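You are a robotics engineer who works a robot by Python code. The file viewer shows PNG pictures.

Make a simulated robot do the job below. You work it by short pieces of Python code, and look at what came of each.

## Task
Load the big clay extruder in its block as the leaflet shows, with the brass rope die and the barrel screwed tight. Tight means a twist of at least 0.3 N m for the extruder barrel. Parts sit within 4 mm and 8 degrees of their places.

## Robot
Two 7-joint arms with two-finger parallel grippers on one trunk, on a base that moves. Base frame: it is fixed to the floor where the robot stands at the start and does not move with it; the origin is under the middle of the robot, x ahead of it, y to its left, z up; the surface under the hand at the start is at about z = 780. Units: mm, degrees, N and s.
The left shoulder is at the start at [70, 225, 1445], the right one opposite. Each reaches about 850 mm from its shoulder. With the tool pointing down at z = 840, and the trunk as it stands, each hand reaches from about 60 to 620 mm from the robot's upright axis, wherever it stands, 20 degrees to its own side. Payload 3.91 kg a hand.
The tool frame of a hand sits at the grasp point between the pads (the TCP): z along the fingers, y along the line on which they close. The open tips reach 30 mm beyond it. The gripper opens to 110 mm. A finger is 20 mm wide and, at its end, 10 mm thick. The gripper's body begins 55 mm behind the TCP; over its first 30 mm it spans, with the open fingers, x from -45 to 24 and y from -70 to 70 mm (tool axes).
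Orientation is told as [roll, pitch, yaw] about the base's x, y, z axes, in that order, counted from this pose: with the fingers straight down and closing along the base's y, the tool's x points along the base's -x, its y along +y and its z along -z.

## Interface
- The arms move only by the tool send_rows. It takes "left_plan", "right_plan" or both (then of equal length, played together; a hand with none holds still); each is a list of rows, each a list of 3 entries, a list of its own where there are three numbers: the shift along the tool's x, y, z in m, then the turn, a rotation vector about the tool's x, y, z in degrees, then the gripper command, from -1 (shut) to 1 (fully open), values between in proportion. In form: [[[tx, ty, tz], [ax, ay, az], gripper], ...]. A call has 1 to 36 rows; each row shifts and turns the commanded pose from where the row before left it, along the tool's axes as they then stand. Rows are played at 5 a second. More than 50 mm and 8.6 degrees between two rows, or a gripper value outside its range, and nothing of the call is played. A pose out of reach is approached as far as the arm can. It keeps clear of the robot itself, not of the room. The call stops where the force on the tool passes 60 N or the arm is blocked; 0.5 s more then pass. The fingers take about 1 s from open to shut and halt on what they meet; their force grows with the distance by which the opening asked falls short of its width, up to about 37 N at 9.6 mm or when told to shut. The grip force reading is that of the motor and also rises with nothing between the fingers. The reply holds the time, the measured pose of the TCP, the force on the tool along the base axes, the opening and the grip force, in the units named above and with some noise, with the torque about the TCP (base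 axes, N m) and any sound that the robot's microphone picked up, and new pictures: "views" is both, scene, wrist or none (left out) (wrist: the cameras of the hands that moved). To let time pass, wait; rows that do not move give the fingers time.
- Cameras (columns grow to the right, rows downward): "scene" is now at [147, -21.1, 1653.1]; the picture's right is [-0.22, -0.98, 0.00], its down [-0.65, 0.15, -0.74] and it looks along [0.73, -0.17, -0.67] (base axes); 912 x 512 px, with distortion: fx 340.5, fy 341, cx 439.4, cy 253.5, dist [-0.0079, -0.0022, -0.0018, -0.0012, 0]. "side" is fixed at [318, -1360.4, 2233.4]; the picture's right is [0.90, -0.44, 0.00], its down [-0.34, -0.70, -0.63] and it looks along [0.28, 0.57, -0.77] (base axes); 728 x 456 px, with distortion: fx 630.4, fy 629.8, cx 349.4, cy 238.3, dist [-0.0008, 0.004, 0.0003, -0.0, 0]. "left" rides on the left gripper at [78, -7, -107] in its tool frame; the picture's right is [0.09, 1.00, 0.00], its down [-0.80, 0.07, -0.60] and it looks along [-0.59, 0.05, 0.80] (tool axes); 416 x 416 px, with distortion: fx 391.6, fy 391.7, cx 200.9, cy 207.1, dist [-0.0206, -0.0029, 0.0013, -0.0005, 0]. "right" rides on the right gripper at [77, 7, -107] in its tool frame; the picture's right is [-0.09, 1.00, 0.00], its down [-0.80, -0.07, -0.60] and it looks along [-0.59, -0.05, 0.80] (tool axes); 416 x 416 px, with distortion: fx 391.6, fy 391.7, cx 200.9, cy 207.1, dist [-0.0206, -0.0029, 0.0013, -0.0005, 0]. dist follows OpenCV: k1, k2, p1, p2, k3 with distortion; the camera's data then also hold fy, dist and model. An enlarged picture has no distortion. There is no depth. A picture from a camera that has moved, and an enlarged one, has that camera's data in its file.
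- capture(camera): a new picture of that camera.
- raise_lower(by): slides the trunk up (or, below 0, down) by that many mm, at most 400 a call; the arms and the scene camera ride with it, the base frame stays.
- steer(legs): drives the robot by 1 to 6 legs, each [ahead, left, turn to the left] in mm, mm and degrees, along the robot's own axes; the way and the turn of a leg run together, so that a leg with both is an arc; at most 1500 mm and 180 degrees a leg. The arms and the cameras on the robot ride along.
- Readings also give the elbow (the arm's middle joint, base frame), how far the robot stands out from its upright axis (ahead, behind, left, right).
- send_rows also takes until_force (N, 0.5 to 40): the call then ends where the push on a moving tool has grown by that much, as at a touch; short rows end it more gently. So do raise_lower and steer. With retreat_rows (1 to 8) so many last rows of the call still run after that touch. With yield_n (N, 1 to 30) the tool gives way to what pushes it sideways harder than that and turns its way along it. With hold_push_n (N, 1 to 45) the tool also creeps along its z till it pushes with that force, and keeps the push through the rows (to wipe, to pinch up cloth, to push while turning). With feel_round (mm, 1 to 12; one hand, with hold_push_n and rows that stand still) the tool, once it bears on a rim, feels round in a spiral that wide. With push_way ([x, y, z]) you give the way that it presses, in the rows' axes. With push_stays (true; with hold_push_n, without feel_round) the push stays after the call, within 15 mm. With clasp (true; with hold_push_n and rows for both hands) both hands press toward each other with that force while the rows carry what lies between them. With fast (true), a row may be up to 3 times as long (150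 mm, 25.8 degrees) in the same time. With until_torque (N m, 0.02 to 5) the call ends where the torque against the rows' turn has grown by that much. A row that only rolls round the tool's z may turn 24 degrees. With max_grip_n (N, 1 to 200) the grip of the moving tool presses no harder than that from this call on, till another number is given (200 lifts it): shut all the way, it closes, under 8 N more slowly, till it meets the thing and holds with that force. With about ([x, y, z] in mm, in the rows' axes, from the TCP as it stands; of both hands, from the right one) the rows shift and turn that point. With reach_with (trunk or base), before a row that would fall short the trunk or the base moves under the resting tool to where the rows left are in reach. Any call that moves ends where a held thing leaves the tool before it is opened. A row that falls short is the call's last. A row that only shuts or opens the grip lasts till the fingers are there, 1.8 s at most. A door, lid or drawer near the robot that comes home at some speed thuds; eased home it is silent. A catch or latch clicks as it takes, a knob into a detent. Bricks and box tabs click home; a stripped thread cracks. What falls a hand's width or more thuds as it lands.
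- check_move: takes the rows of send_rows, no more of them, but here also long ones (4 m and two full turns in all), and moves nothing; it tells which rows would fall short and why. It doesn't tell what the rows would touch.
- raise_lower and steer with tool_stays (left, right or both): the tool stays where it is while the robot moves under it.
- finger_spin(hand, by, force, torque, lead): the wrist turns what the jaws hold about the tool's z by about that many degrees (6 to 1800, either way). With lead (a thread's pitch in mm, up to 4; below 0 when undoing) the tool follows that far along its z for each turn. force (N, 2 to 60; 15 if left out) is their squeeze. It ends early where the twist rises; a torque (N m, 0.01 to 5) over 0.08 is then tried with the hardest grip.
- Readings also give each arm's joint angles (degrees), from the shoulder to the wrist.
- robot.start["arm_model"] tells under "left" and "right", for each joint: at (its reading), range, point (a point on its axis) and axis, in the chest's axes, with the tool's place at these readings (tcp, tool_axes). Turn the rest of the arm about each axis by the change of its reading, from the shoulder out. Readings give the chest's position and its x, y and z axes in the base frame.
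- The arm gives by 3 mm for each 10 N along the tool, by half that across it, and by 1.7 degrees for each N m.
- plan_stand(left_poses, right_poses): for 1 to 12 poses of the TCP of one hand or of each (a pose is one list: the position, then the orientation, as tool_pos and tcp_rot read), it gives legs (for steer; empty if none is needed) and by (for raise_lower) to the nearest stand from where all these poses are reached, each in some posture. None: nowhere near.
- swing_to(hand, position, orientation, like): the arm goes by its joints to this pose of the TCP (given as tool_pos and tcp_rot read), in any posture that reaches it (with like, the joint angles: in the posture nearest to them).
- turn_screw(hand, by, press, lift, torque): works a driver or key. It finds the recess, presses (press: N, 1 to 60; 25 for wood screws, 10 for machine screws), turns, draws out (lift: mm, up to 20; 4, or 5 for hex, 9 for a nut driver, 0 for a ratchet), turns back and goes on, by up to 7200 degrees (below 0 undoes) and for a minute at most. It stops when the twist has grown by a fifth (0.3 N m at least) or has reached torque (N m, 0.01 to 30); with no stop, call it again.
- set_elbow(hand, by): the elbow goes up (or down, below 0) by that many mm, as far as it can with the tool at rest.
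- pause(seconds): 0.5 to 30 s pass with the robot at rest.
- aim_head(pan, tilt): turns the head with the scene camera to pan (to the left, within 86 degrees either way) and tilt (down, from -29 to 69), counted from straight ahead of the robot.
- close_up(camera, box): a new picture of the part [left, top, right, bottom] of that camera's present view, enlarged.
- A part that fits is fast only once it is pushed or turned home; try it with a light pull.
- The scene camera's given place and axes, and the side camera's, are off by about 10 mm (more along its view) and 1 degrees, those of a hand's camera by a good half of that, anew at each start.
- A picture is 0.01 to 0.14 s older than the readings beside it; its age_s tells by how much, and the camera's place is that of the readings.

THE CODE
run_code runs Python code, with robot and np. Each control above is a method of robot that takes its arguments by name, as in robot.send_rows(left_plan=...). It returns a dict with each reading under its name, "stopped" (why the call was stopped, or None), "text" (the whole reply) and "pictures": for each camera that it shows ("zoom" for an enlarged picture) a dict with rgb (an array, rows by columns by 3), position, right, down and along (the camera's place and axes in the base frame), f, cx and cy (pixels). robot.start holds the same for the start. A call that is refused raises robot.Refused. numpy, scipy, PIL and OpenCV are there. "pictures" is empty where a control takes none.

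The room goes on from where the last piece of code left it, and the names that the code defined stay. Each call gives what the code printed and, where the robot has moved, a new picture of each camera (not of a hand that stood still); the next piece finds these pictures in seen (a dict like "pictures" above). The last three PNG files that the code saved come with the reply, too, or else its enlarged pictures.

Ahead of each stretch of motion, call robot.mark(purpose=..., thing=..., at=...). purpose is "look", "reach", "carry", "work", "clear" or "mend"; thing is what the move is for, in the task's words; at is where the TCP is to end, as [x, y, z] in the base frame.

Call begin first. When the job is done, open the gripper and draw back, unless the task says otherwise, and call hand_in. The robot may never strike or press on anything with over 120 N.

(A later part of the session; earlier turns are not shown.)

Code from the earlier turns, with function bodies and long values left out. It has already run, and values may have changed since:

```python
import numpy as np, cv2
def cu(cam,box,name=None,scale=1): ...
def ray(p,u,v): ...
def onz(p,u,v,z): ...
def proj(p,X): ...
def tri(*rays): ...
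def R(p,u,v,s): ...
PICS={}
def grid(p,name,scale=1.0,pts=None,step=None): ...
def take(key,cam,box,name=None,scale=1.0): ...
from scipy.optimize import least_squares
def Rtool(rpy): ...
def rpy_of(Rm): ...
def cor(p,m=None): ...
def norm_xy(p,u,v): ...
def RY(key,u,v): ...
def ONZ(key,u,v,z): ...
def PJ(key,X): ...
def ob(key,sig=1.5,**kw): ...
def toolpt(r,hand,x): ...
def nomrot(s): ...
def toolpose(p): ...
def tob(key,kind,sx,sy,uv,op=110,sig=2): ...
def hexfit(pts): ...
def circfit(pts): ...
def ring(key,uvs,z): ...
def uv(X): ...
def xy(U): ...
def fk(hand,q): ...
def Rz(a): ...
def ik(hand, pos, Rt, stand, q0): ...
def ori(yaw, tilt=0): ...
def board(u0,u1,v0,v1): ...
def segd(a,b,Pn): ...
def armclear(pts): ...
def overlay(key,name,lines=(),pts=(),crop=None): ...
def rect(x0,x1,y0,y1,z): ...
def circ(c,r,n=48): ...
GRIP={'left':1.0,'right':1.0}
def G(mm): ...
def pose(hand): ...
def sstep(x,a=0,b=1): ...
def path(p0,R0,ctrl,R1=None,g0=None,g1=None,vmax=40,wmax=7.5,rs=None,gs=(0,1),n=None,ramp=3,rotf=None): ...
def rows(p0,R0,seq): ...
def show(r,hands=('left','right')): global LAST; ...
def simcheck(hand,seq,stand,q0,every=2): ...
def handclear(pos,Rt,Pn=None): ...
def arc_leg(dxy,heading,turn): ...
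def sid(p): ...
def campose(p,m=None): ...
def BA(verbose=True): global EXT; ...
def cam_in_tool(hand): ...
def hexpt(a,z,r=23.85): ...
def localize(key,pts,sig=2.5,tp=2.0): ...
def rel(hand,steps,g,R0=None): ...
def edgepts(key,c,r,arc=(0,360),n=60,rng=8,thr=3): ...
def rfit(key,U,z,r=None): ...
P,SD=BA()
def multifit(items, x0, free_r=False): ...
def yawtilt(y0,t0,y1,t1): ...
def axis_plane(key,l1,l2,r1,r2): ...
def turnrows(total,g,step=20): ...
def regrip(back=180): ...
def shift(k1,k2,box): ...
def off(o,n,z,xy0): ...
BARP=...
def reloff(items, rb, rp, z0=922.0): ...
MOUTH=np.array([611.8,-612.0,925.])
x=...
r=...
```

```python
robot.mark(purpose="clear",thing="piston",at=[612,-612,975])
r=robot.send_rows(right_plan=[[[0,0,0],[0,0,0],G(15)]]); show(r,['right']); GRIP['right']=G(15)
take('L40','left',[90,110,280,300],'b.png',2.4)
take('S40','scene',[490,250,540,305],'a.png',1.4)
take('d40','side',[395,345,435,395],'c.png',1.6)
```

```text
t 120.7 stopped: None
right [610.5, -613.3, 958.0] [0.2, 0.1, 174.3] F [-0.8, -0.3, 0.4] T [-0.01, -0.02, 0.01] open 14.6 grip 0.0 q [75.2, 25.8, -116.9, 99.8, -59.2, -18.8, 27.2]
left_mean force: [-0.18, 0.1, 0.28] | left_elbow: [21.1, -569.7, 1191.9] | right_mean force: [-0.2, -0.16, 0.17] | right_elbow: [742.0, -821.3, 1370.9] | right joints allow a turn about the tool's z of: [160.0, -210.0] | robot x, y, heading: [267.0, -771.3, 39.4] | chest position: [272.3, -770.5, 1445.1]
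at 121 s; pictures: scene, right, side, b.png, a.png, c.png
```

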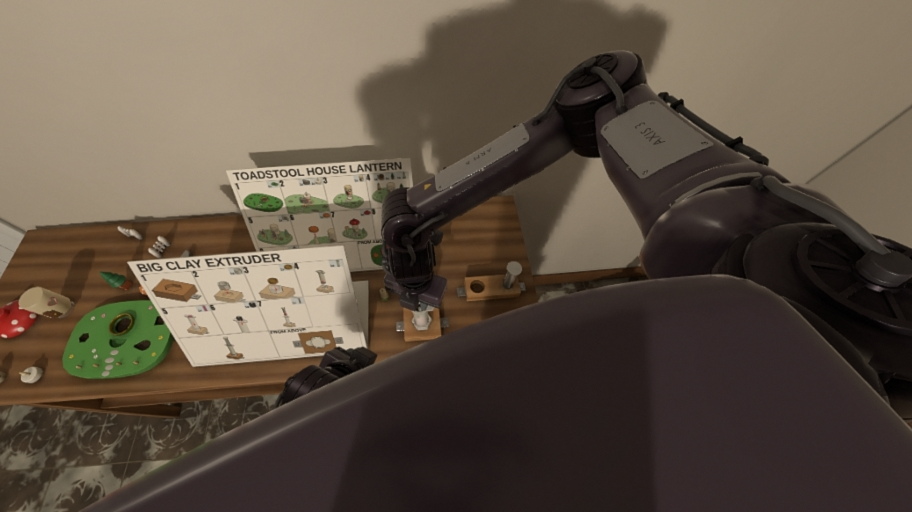

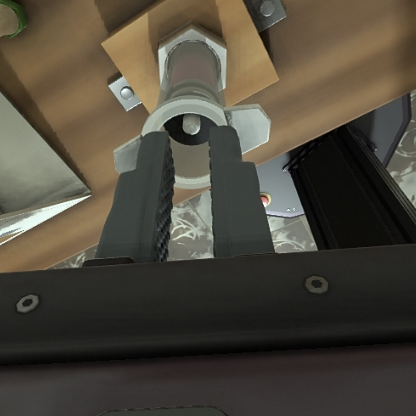

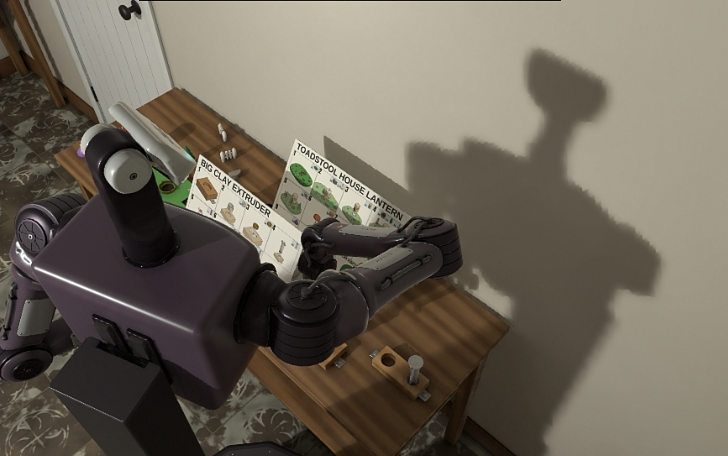

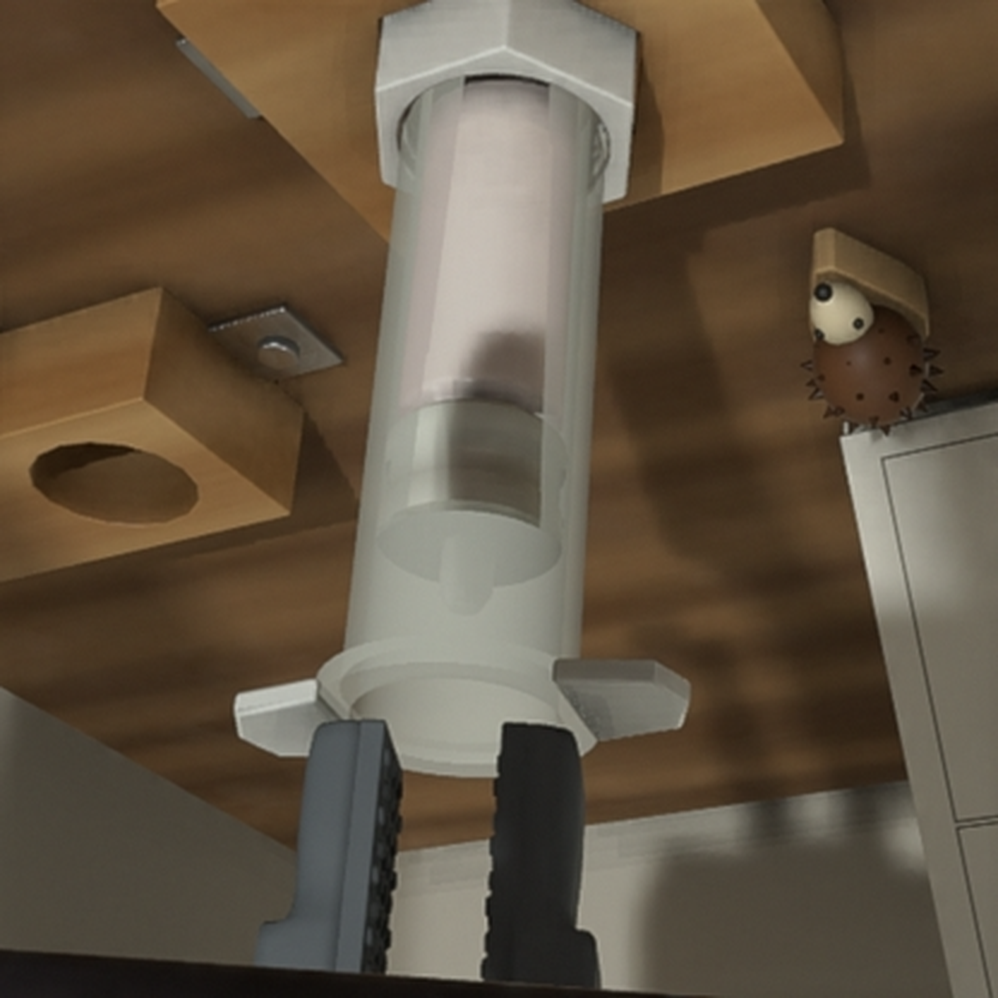

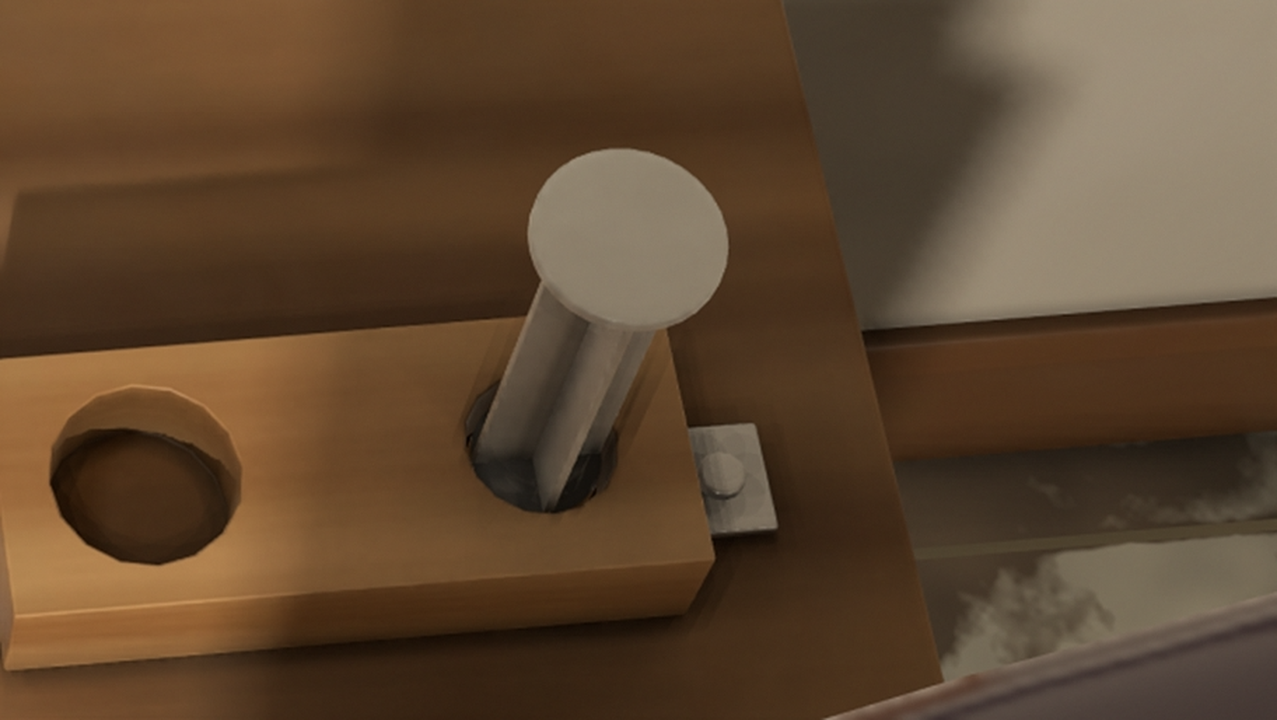

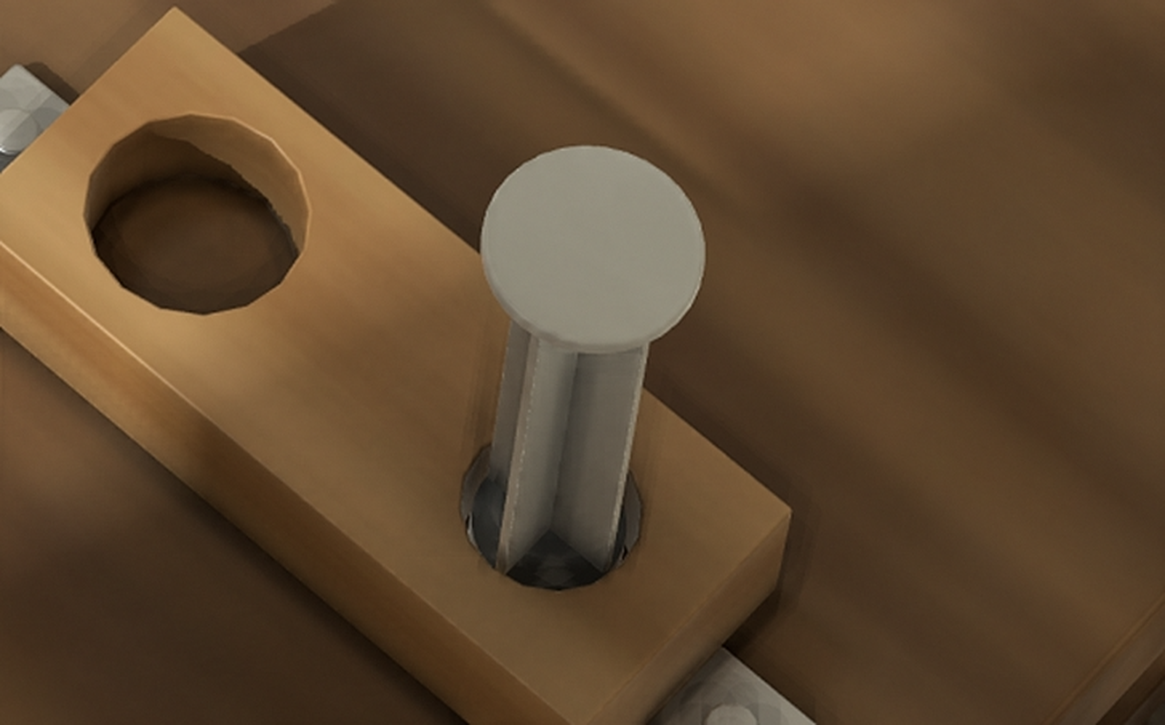

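```python
PL=P['plunger'].copy(); Rpl=ori(199.3,0); plh=PL+[0,0,46]
pr,Rr=pose('right')
s=path(pr,Rr,[pr+[0,0,24],(pr+plh)/2*[1,1,0]+[0,0,985],plh+[0,0,22],plh],Rpl,G(15),G(56),vmax=38,gs=(.1,.8))
for a,b,_ in s: print(np.round(uv(a)),handclear(a,b),handclear(a,b,BARP))
ck=robot.check_move(right_plan=rows(pr,Rr,s))['text']; print(ck)
if ck.startswith('every row'):
    robot.mark(purpose="reach",thing="plunger",at=(PL+[0,0,10]).round().tolist())
    r=robot.send_rows(right_plan=rows(pr,Rr,s)); show(r,['right']); GRIP['right']=G(56)
    o,Rt=pose('right'); print(plh,o,rpy_of(Rt))
    take('R41','right',[95,10,295,210],'a.png',2.4)
    take('S41','scene',[395,290,450,340],'b.png',1.4)
```

```text
[ 372. -783.  968.] [75, 91, 114, 138] [14, 99, 114, 131]
[ 378. -800.  977.] [91, 106, 129, 153] [23, 108, 123, 142]
[ 388. -829.  981.] [118, 129, 151, 176] [28, 112, 127, 152]
[ 400. -862.  982.] [150, 157, 180, 190] [37, 113, 128, 161]
[ 412. -895.  981.] [183, 187, 209, 194] [49, 115, 128, 173]
[ 423. -929.  979.] [186, 213, 218, 202] [68, 121, 136, 189]
[ 435. -962.  975.] [195, 219, 226, 213] [96, 134, 152, 207]
[ 445. -990.  968.] [205, 227, 234, 224] [121, 149, 167, 223]
[  451. -1007.   958.] [211, 231, 239, 230] [137, 157, 176, 231]
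[  452. -1010.   949.] [211, 230, 238, 229] [140, 156, 174, 229]
every row is in reach
t 123.5 stopped: None
right [762.9, -803.5, 949.4] [0.3, 0.4, -160.4] F [0.5, -0.2, -0.2] T [-0.01, -0.02, -0.03] open 56.2 grip 0.1 q [79.1, 64.2, -124.3, 102.2, -47.1, -13.7, -36.0]
left_elbow: [22.4, -571.7, 1193.2] | right_elbow: [741.0, -1017.5, 1406.5] | right joints allow a turn about the tool's z of: [210.0, -140.0] | robot x, y, heading: [267.0, -771.3, 39.4] | chest position: [272.9, -772.7, 1444.6]
[ 763.27 -801.5   949.08] [ 764.42 -802.94  949.46] [   0.17    0.24 -160.51]
at 124 s; pictures: scene, right, side, a.png, b.png
```

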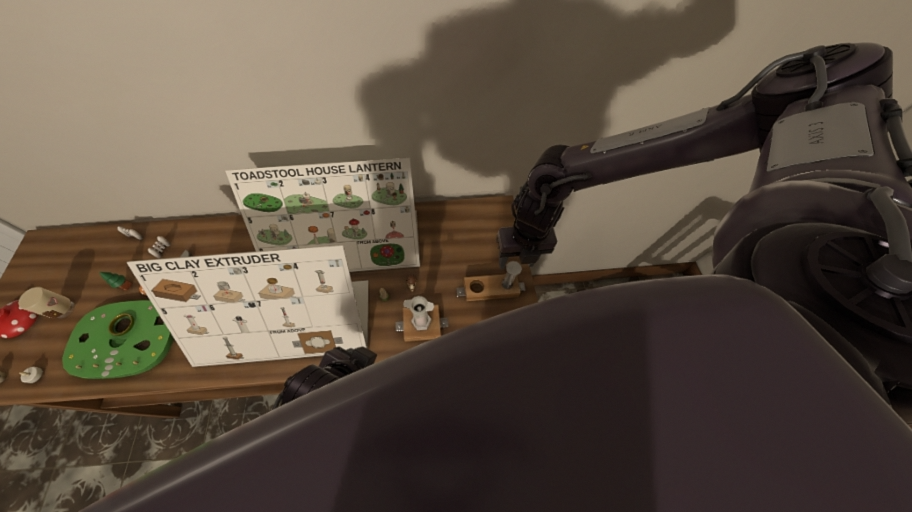

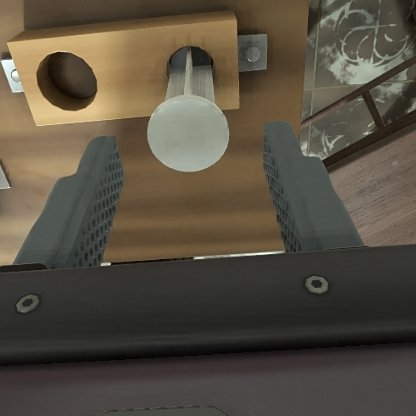

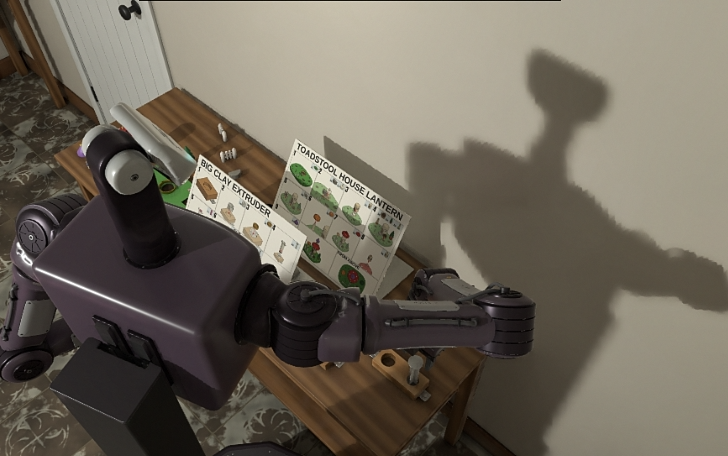

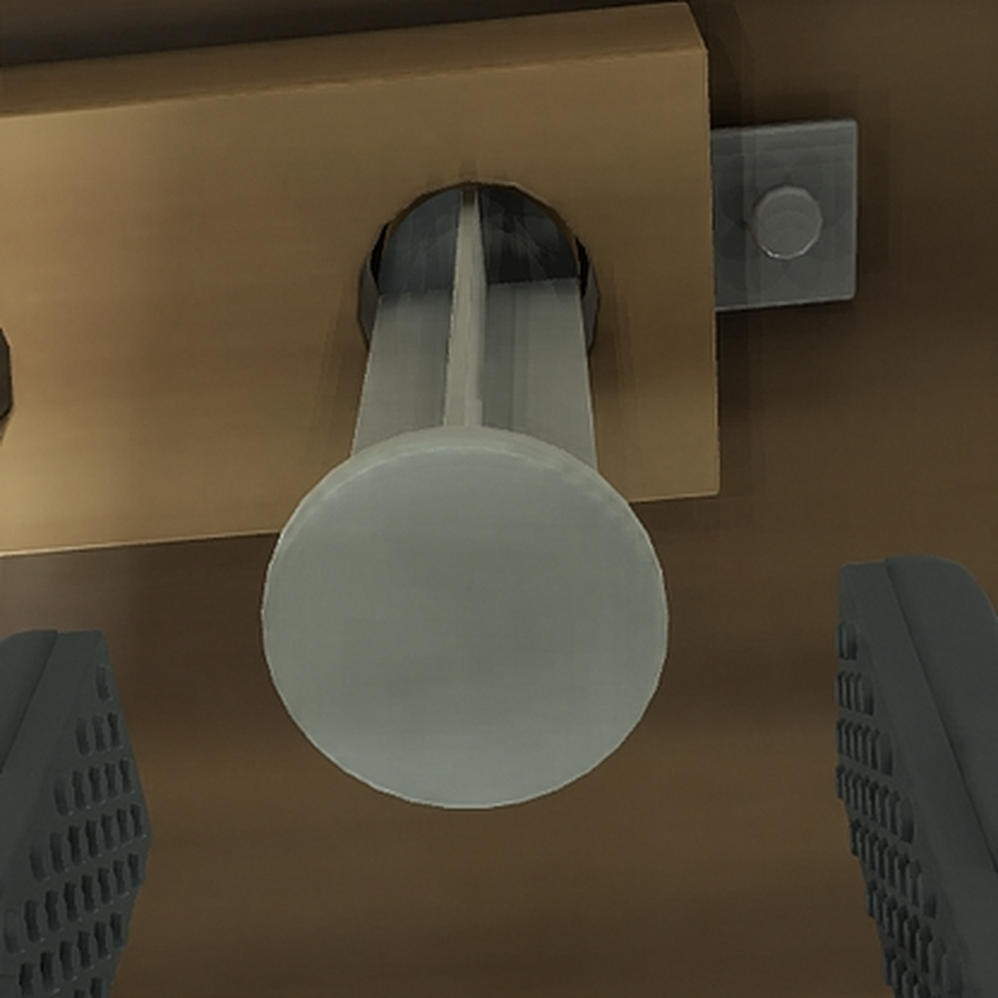

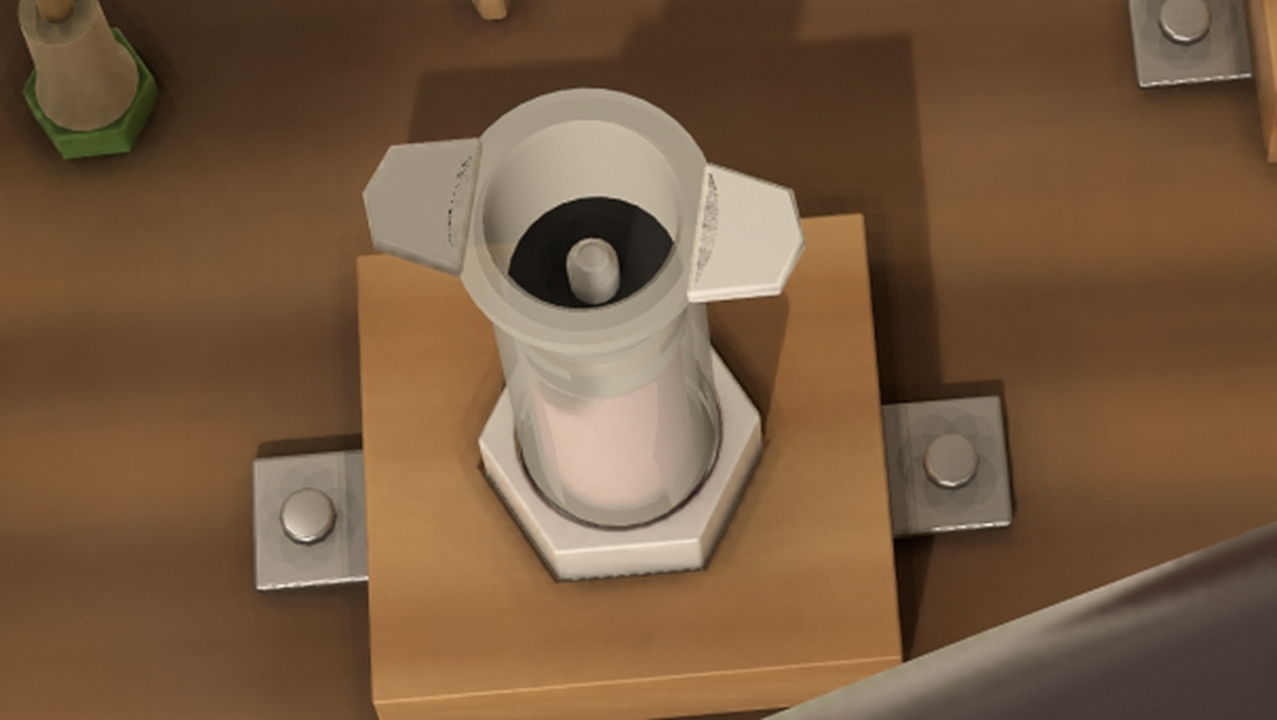

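```python
print(PICS['R41'].keys() if isinstance(PICS['R41'],dict) else type(PICS['R41']))
print(toolpose(PICS['R41']))
take('R42','right',[60,130,350,416],'a.png',2.6)
```

```text
dict_keys(['position', 'right', 'down', 'along', 'f', 'cx', 'cy', 'age_s', 'rgb', 'cam', 'scale'])
(array([ 764.42, -802.94,  949.46]), array([[ 0.94,  0.33,  0.  ],
       [ 0.33, -0.94, -0.  ],
       [ 0.  ,  0.  , -1.  ]]))
at 124 s; pictures: a.png
```

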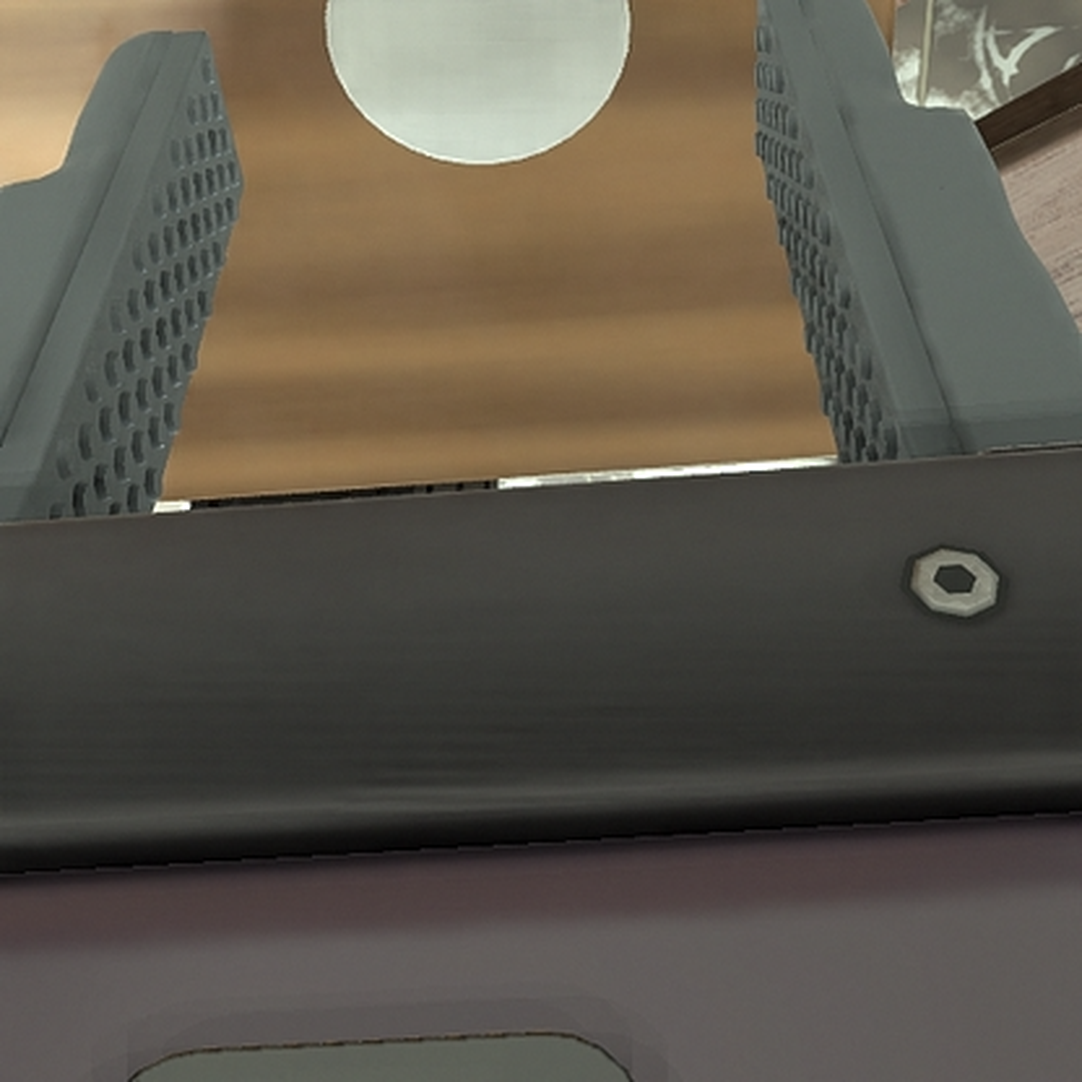

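```python
print(ring('R41',[(262,620),(667,620),(465,809),(467,445)],903))
c0,d0=ring('R41',[(262,620),(667,620),(465,809),(467,445)],903)
U=edgepts('R41',np.r_[c0,903],d0/2,rng=14)
for z in (901,903,905): print(z,rfit('R41',U,z))
take('R43','right',[90,0,330,240],'a.png',2.4)
r=robot.capture(camera='scene'); 
from PIL import Image
Image.fromarray(r['pictures']['scene']['rgb']).save('b.png')
```

```text
(array([ 761.96, -801.99]), np.float64(35.03574185187557))
901 (array([ 761.5 , -802.05]), np.float64(36.00604069400436), 0.053283161577354576, 49)
903 (array([ 762.46, -801.87]), np.float64(35.548227825521856), 0.05278700621645527, 49)
905 (array([ 763.41, -801.69]), np.float64(35.09037925418229), 0.05228780676161193, 49)
at 124 s; pictures: a.png, b.png
```

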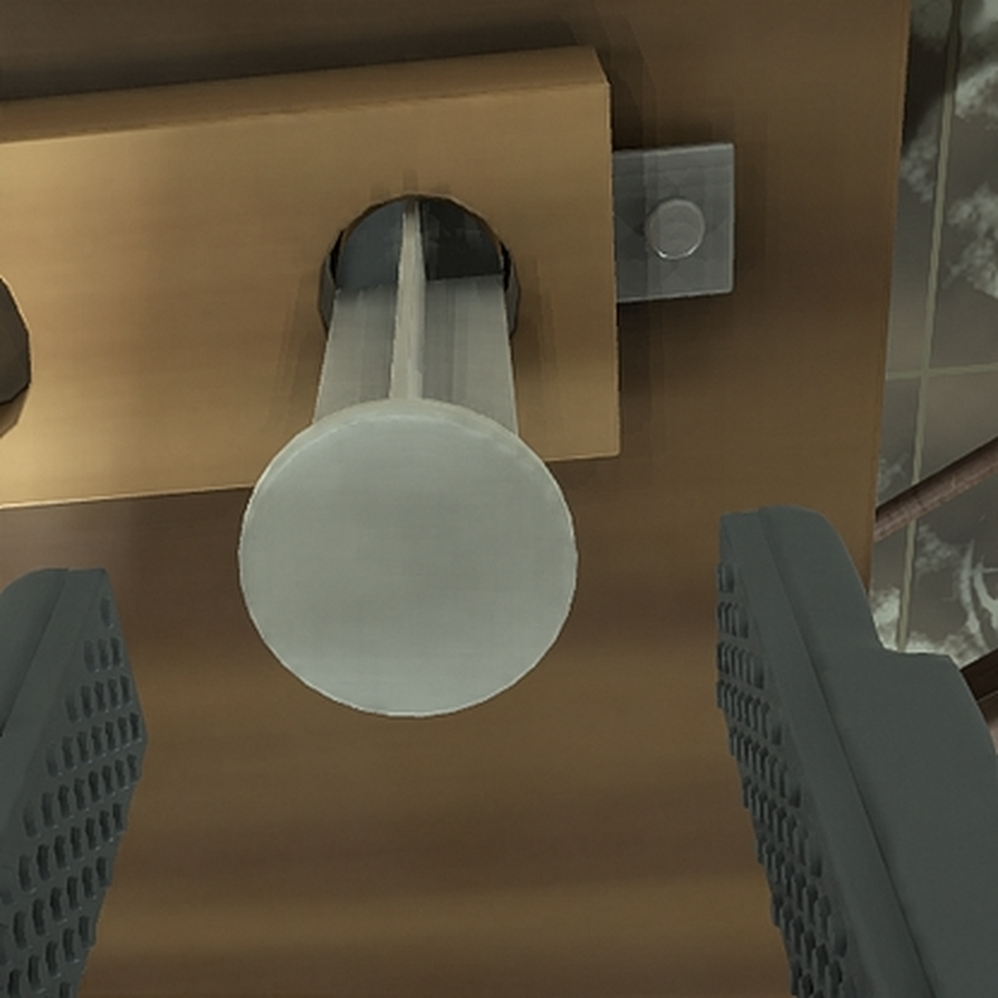

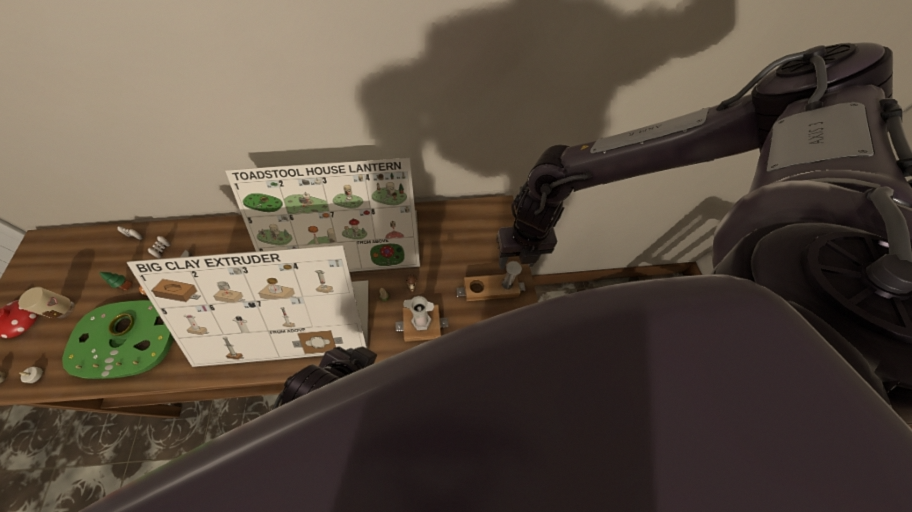

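```python
take('S50','scene',[230,290,310,345],'a.png',1.6)
take('S51','scene',[200,322,270,372],'b.png',1.6)
take('S52','scene',[280,318,360,368],'c.png',1.6)
```

```text
at 124 s; pictures: a.png, b.png, c.png
```

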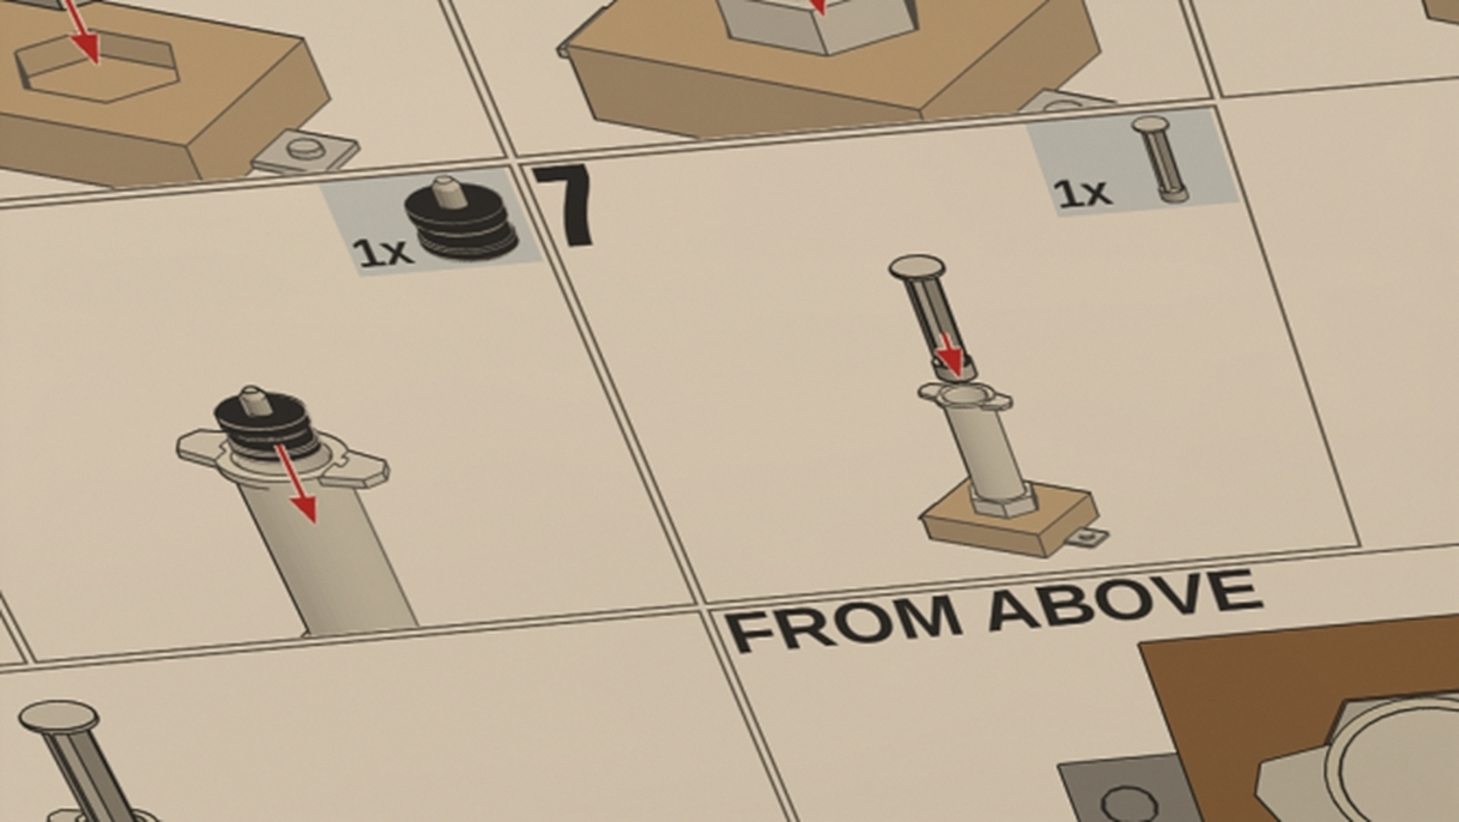

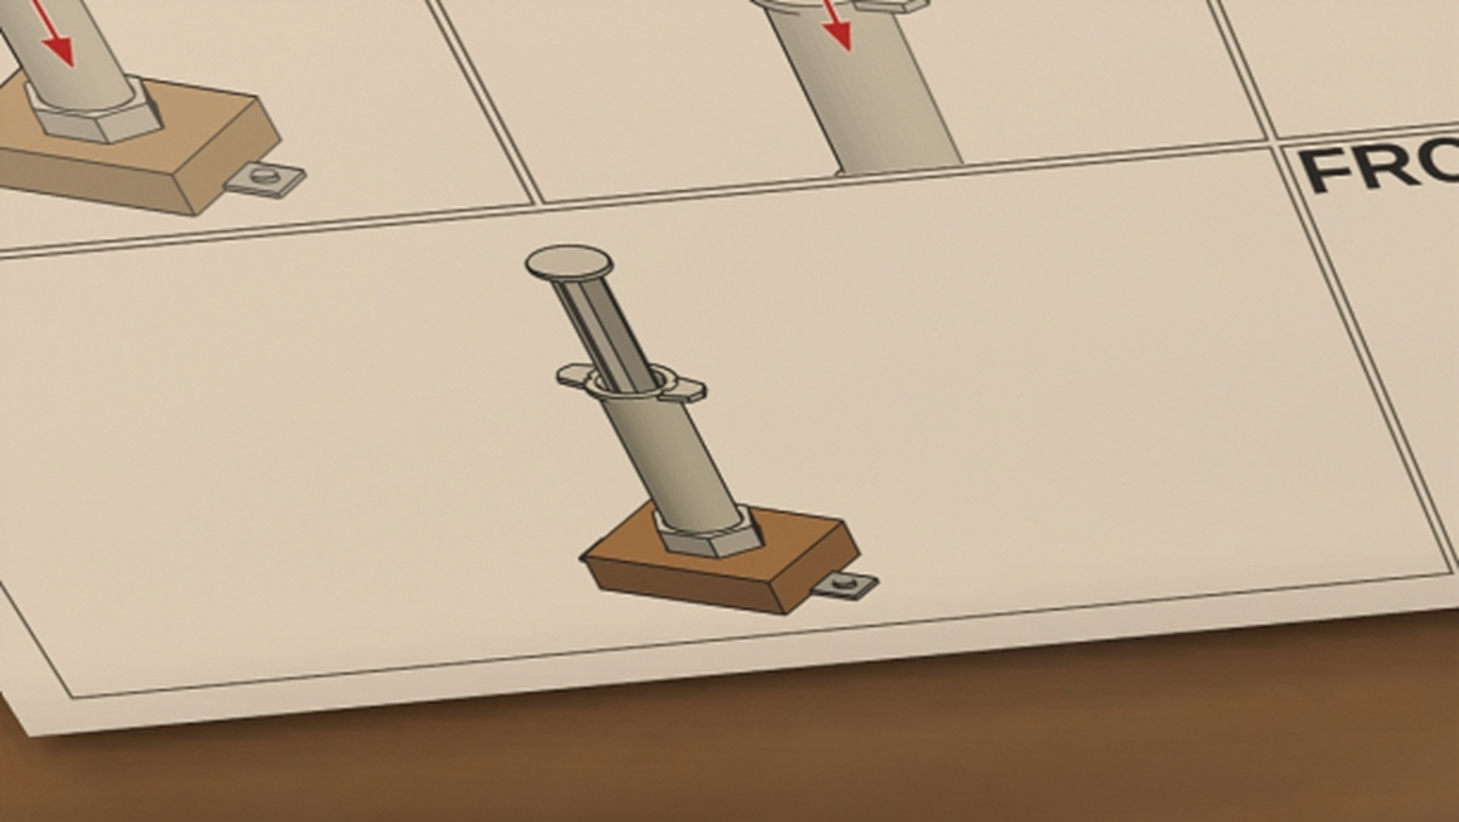

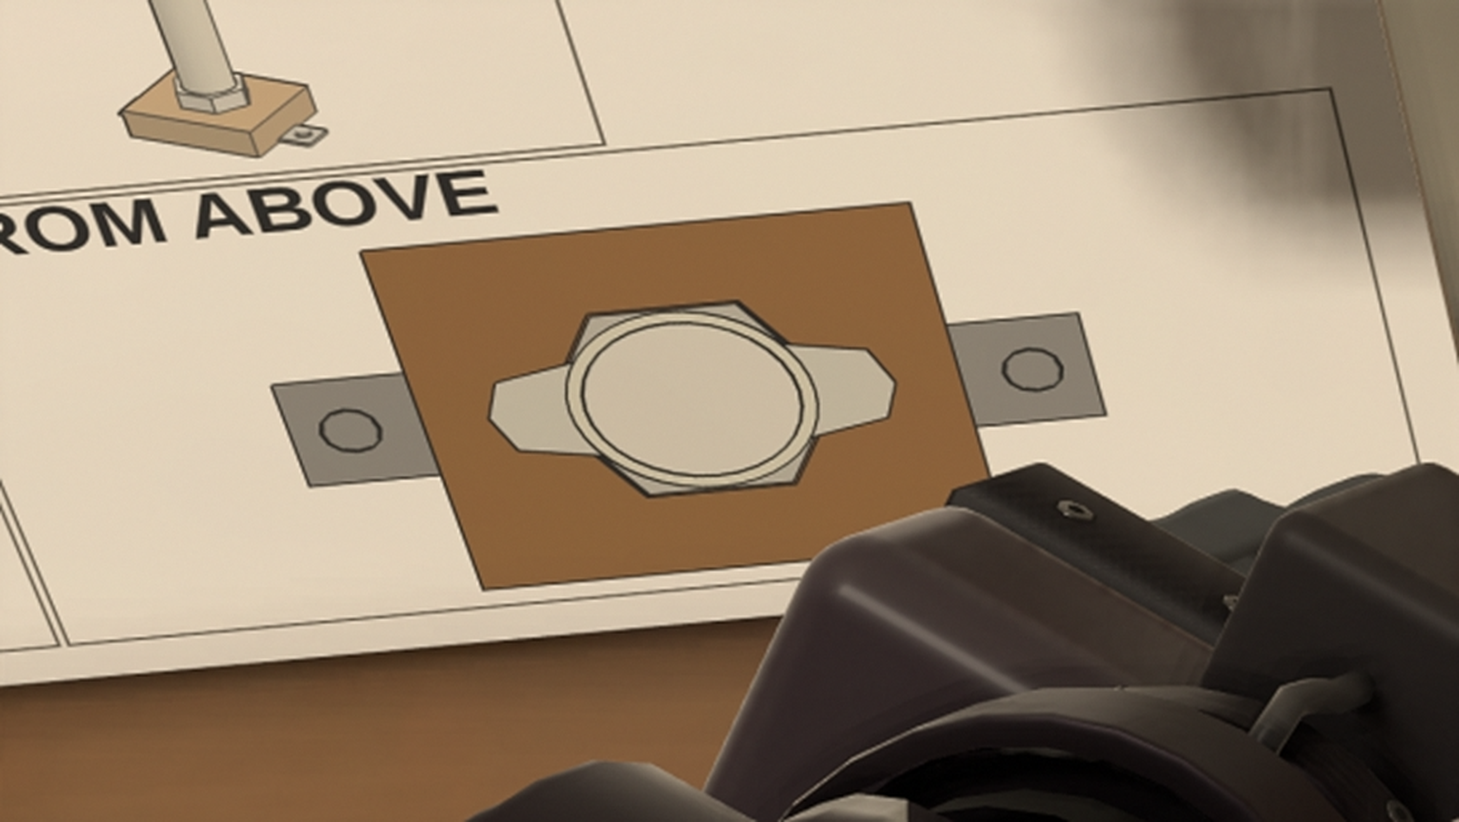

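```python
pr,Rr=pose('right')
pg=np.array([762.5,-801.8,913.])
robot.mark(purpose='reach',thing='plunger',at=pg.tolist())
s=path(pr,Rr,[pg+[0,0,12],pg],Rpl,G(56),G(50),vmax=14,ramp=2); s.append((pg,Rpl,-1))
r=robot.send_rows(right_plan=rows(pr,Rr,s),max_grip_n=200)
show(r,['right'])
take('R44','right',[90,0,330,240],'a.png',2.4)
```

```text
t 125.8 stopped: None
right [763.1, -801.8, 913.3] [0.0, -0.1, -160.9] F [0.7, -0.3, 0.2] T [-0.03, -0.02, -0.02] open 34.5 grip 36.9 q [73.7, 59.7, -124.4, 96.1, -42.2, -12.8, -36.5]
left_elbow: [22.4, -571.7, 1193.2] | right_elbow: [744.2, -999.6, 1385.6] | right joints allow a turn about the tool's z of: [220.0, -140.0] | robot x, y, heading: [267.0, -771.3, 39.4] | chest position: [273.0, -772.5, 1444.6]
at 126 s; pictures: scene, right, side, a.png
```

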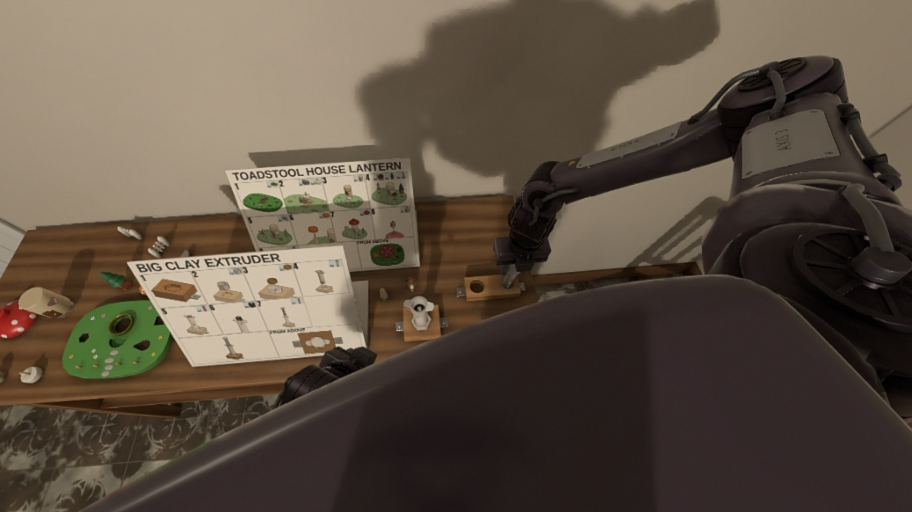

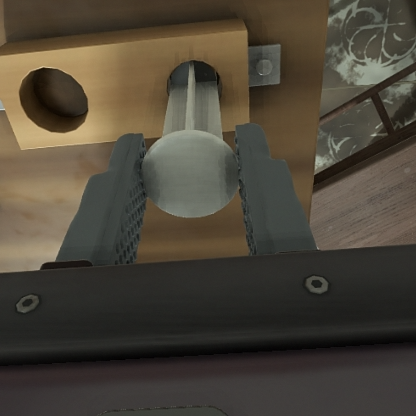

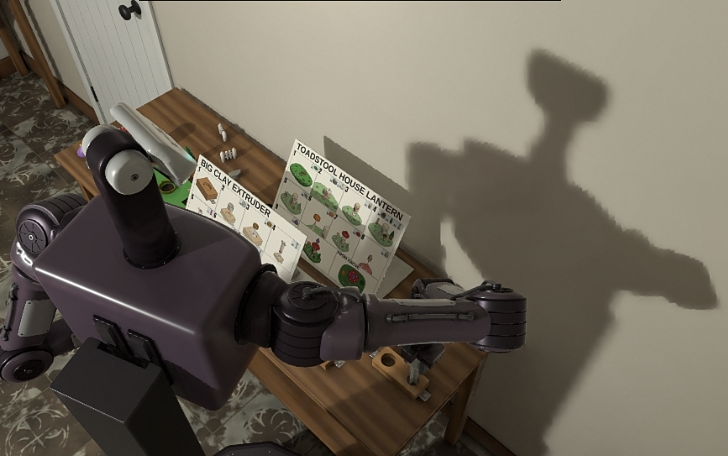

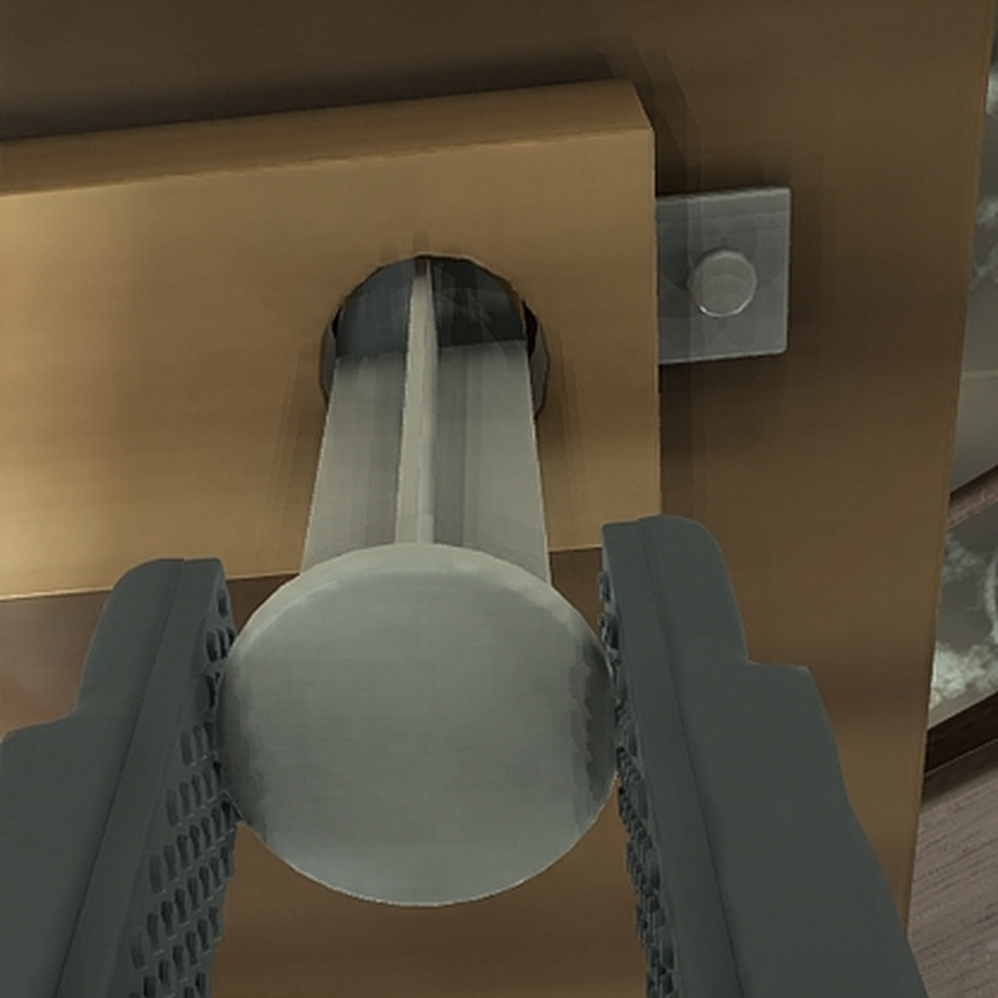

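```python
pr,Rr=pose('right'); print(pr,rpy_of(Rr))
U=edgepts('R44',np.r_[762.5,-801.8,903],17.8,rng=16); print([ (z,rfit('R44',U,z)) for z in (901,902,903,904)])
M=np.array(MOUTH,float); print(M)
ph=np.array([M[0]+.5,M[1],1057.])
mid=(pr+ph)/2
s=path(pr,Rr,[pr+[0,0,50],pr+[0,0,110],[mid[0]+25,mid[1]-30,1075],ph+[0,0,26],ph],Rpl,-1,-1,vmax=38,ramp=3)
for q,Rq,g in s: print(np.round(q),round(np.linalg.norm(q[:2]-M[:2])),'foot',round(q[2]-125),handclear(q,Rq))
c=robot.check_move(right_plan=rows(pr,Rr,s+[(ph-[0,0,40],Rpl,-1)])); print(c['text'])
```

```text
[ 762.77 -800.7   913.26] [  -0.08   -0.11 -160.76]
[(901, (array([ 761.55, -801.12]), np.float64(36.93175903710394), 0.14817923285537304, 57)), (902, (array([ 762.16, -801.  ]), np.float64(36.623113663601025), 0.1472777791035753, 57)), (903, (array([ 762.78, -800.87]), np.float64(36.31447029169959), 0.1463754315668595, 57)), (904, (array([ 763.4 , -800.74]), np.float64(36.005829126609186), 0.14547204770067879, 57))]
[ 611.8 -612.   925. ]
[ 763. -801.  923.] 242 foot 798 [202, 220, 229, 223]
[ 763. -801.  943.] 242 foot 818 [208, 227, 235, 227]
[ 762. -800.  972.] 240 foot 847 [217, 237, 244, 234]
[ 758. -794. 1006.] 233 foot 881 [226, 247, 253, 239]
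[ 746. -779. 1034.] 214 foot 909 [230, 253, 257, 238]
[ 728. -757. 1053.] 186 foot 928 [230, 253, 256, 232]
[ 708. -731. 1064.] 153 foot 939 [215, 228, 251, 227]
[ 687. -705. 1071.] 120 foot 946 [186, 203, 225, 225]
[ 666. -678. 1075.] 86 foot 950 [158, 179, 200, 224]
[ 644. -652. 1077.] 51 foot 952 [132, 157, 176, 198]
[ 626. -629. 1074.] 22 foot 949 [113, 139, 156, 175]
[ 615. -615. 1066.] 4 foot 941 [101, 127, 141, 157]
[ 612. -612. 1057.] 0 foot 932 [96, 120, 133, 148]
every row is in reach
at 126 s; pictures: scene, side
```

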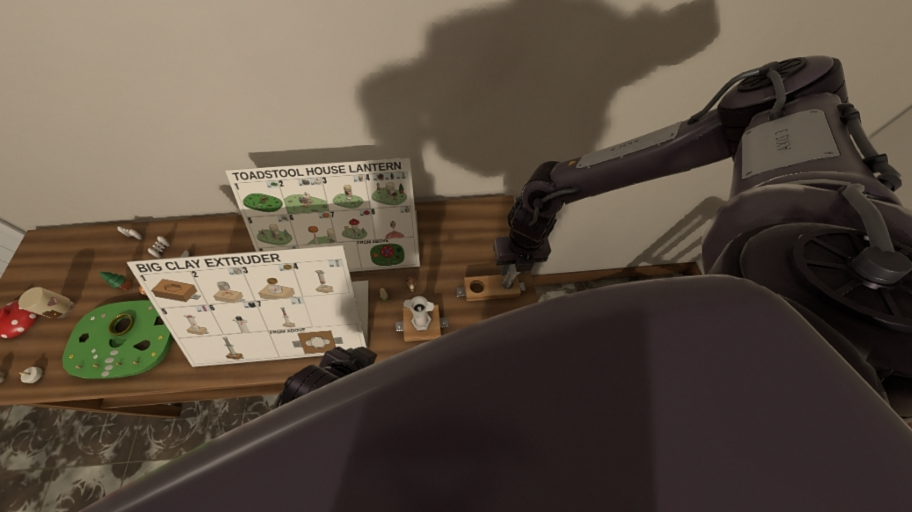

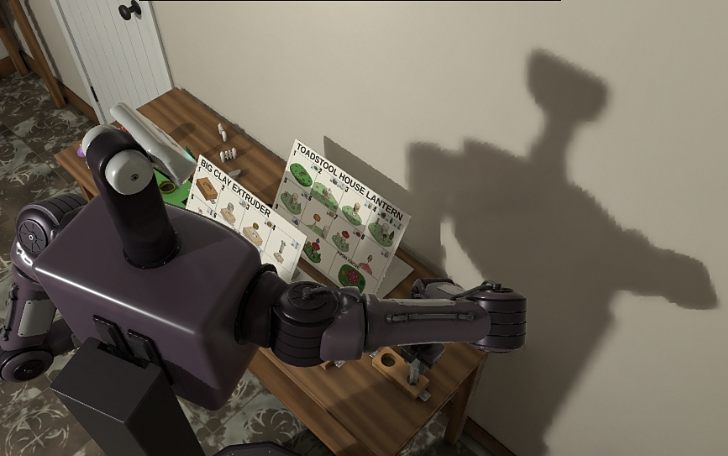

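```python
pr,Rr=pose('right')
ph=np.array([M[0],M[1],1063.])
mid=(pr+ph)/2
robot.mark(purpose='carry',thing='plunger',at=[M[0],M[1],1018.])
s=path(pr,Rr,[pr+[0,0,50],pr+[0,0,110],[mid[0]+25,mid[1]-30,1078],ph+[0,0,24],ph],Rpl,-1,-1,vmax=34,ramp=3)
r=robot.send_rows(right_plan=rows(pr,Rr,s))
show(r,['right'])
take('R45','right',[130,10,270,150],'a.png',2.4)
take('L45','left',[90,140,260,310],'b.png',2.4)
take('S53','scene',[385,265,465,345],'c.png',1.6)
```

```text
t 129.1 stopped: None
right [611.6, -610.7, 1062.8] [0.1, -0.1, -160.9] F [0.7, -0.9, 0.2] T [0.03, -0.02, 0.02] open 34.5 grip 36.9 q [84.9, 30.8, -108.5, 112.9, -72.1, -12.2, 11.0]
left_elbow: [19.3, -570.0, 1195.6] | right_elbow: [756.5, -840.6, 1415.6] | right joints allow a turn about the tool's z of: [160.0, -200.0] | robot x, y, heading: [267.0, -771.3, 39.4] | chest position: [272.2, -770.5, 1447.4]
at 129 s; pictures: scene, right, side, a.png, b.png, c.png
```

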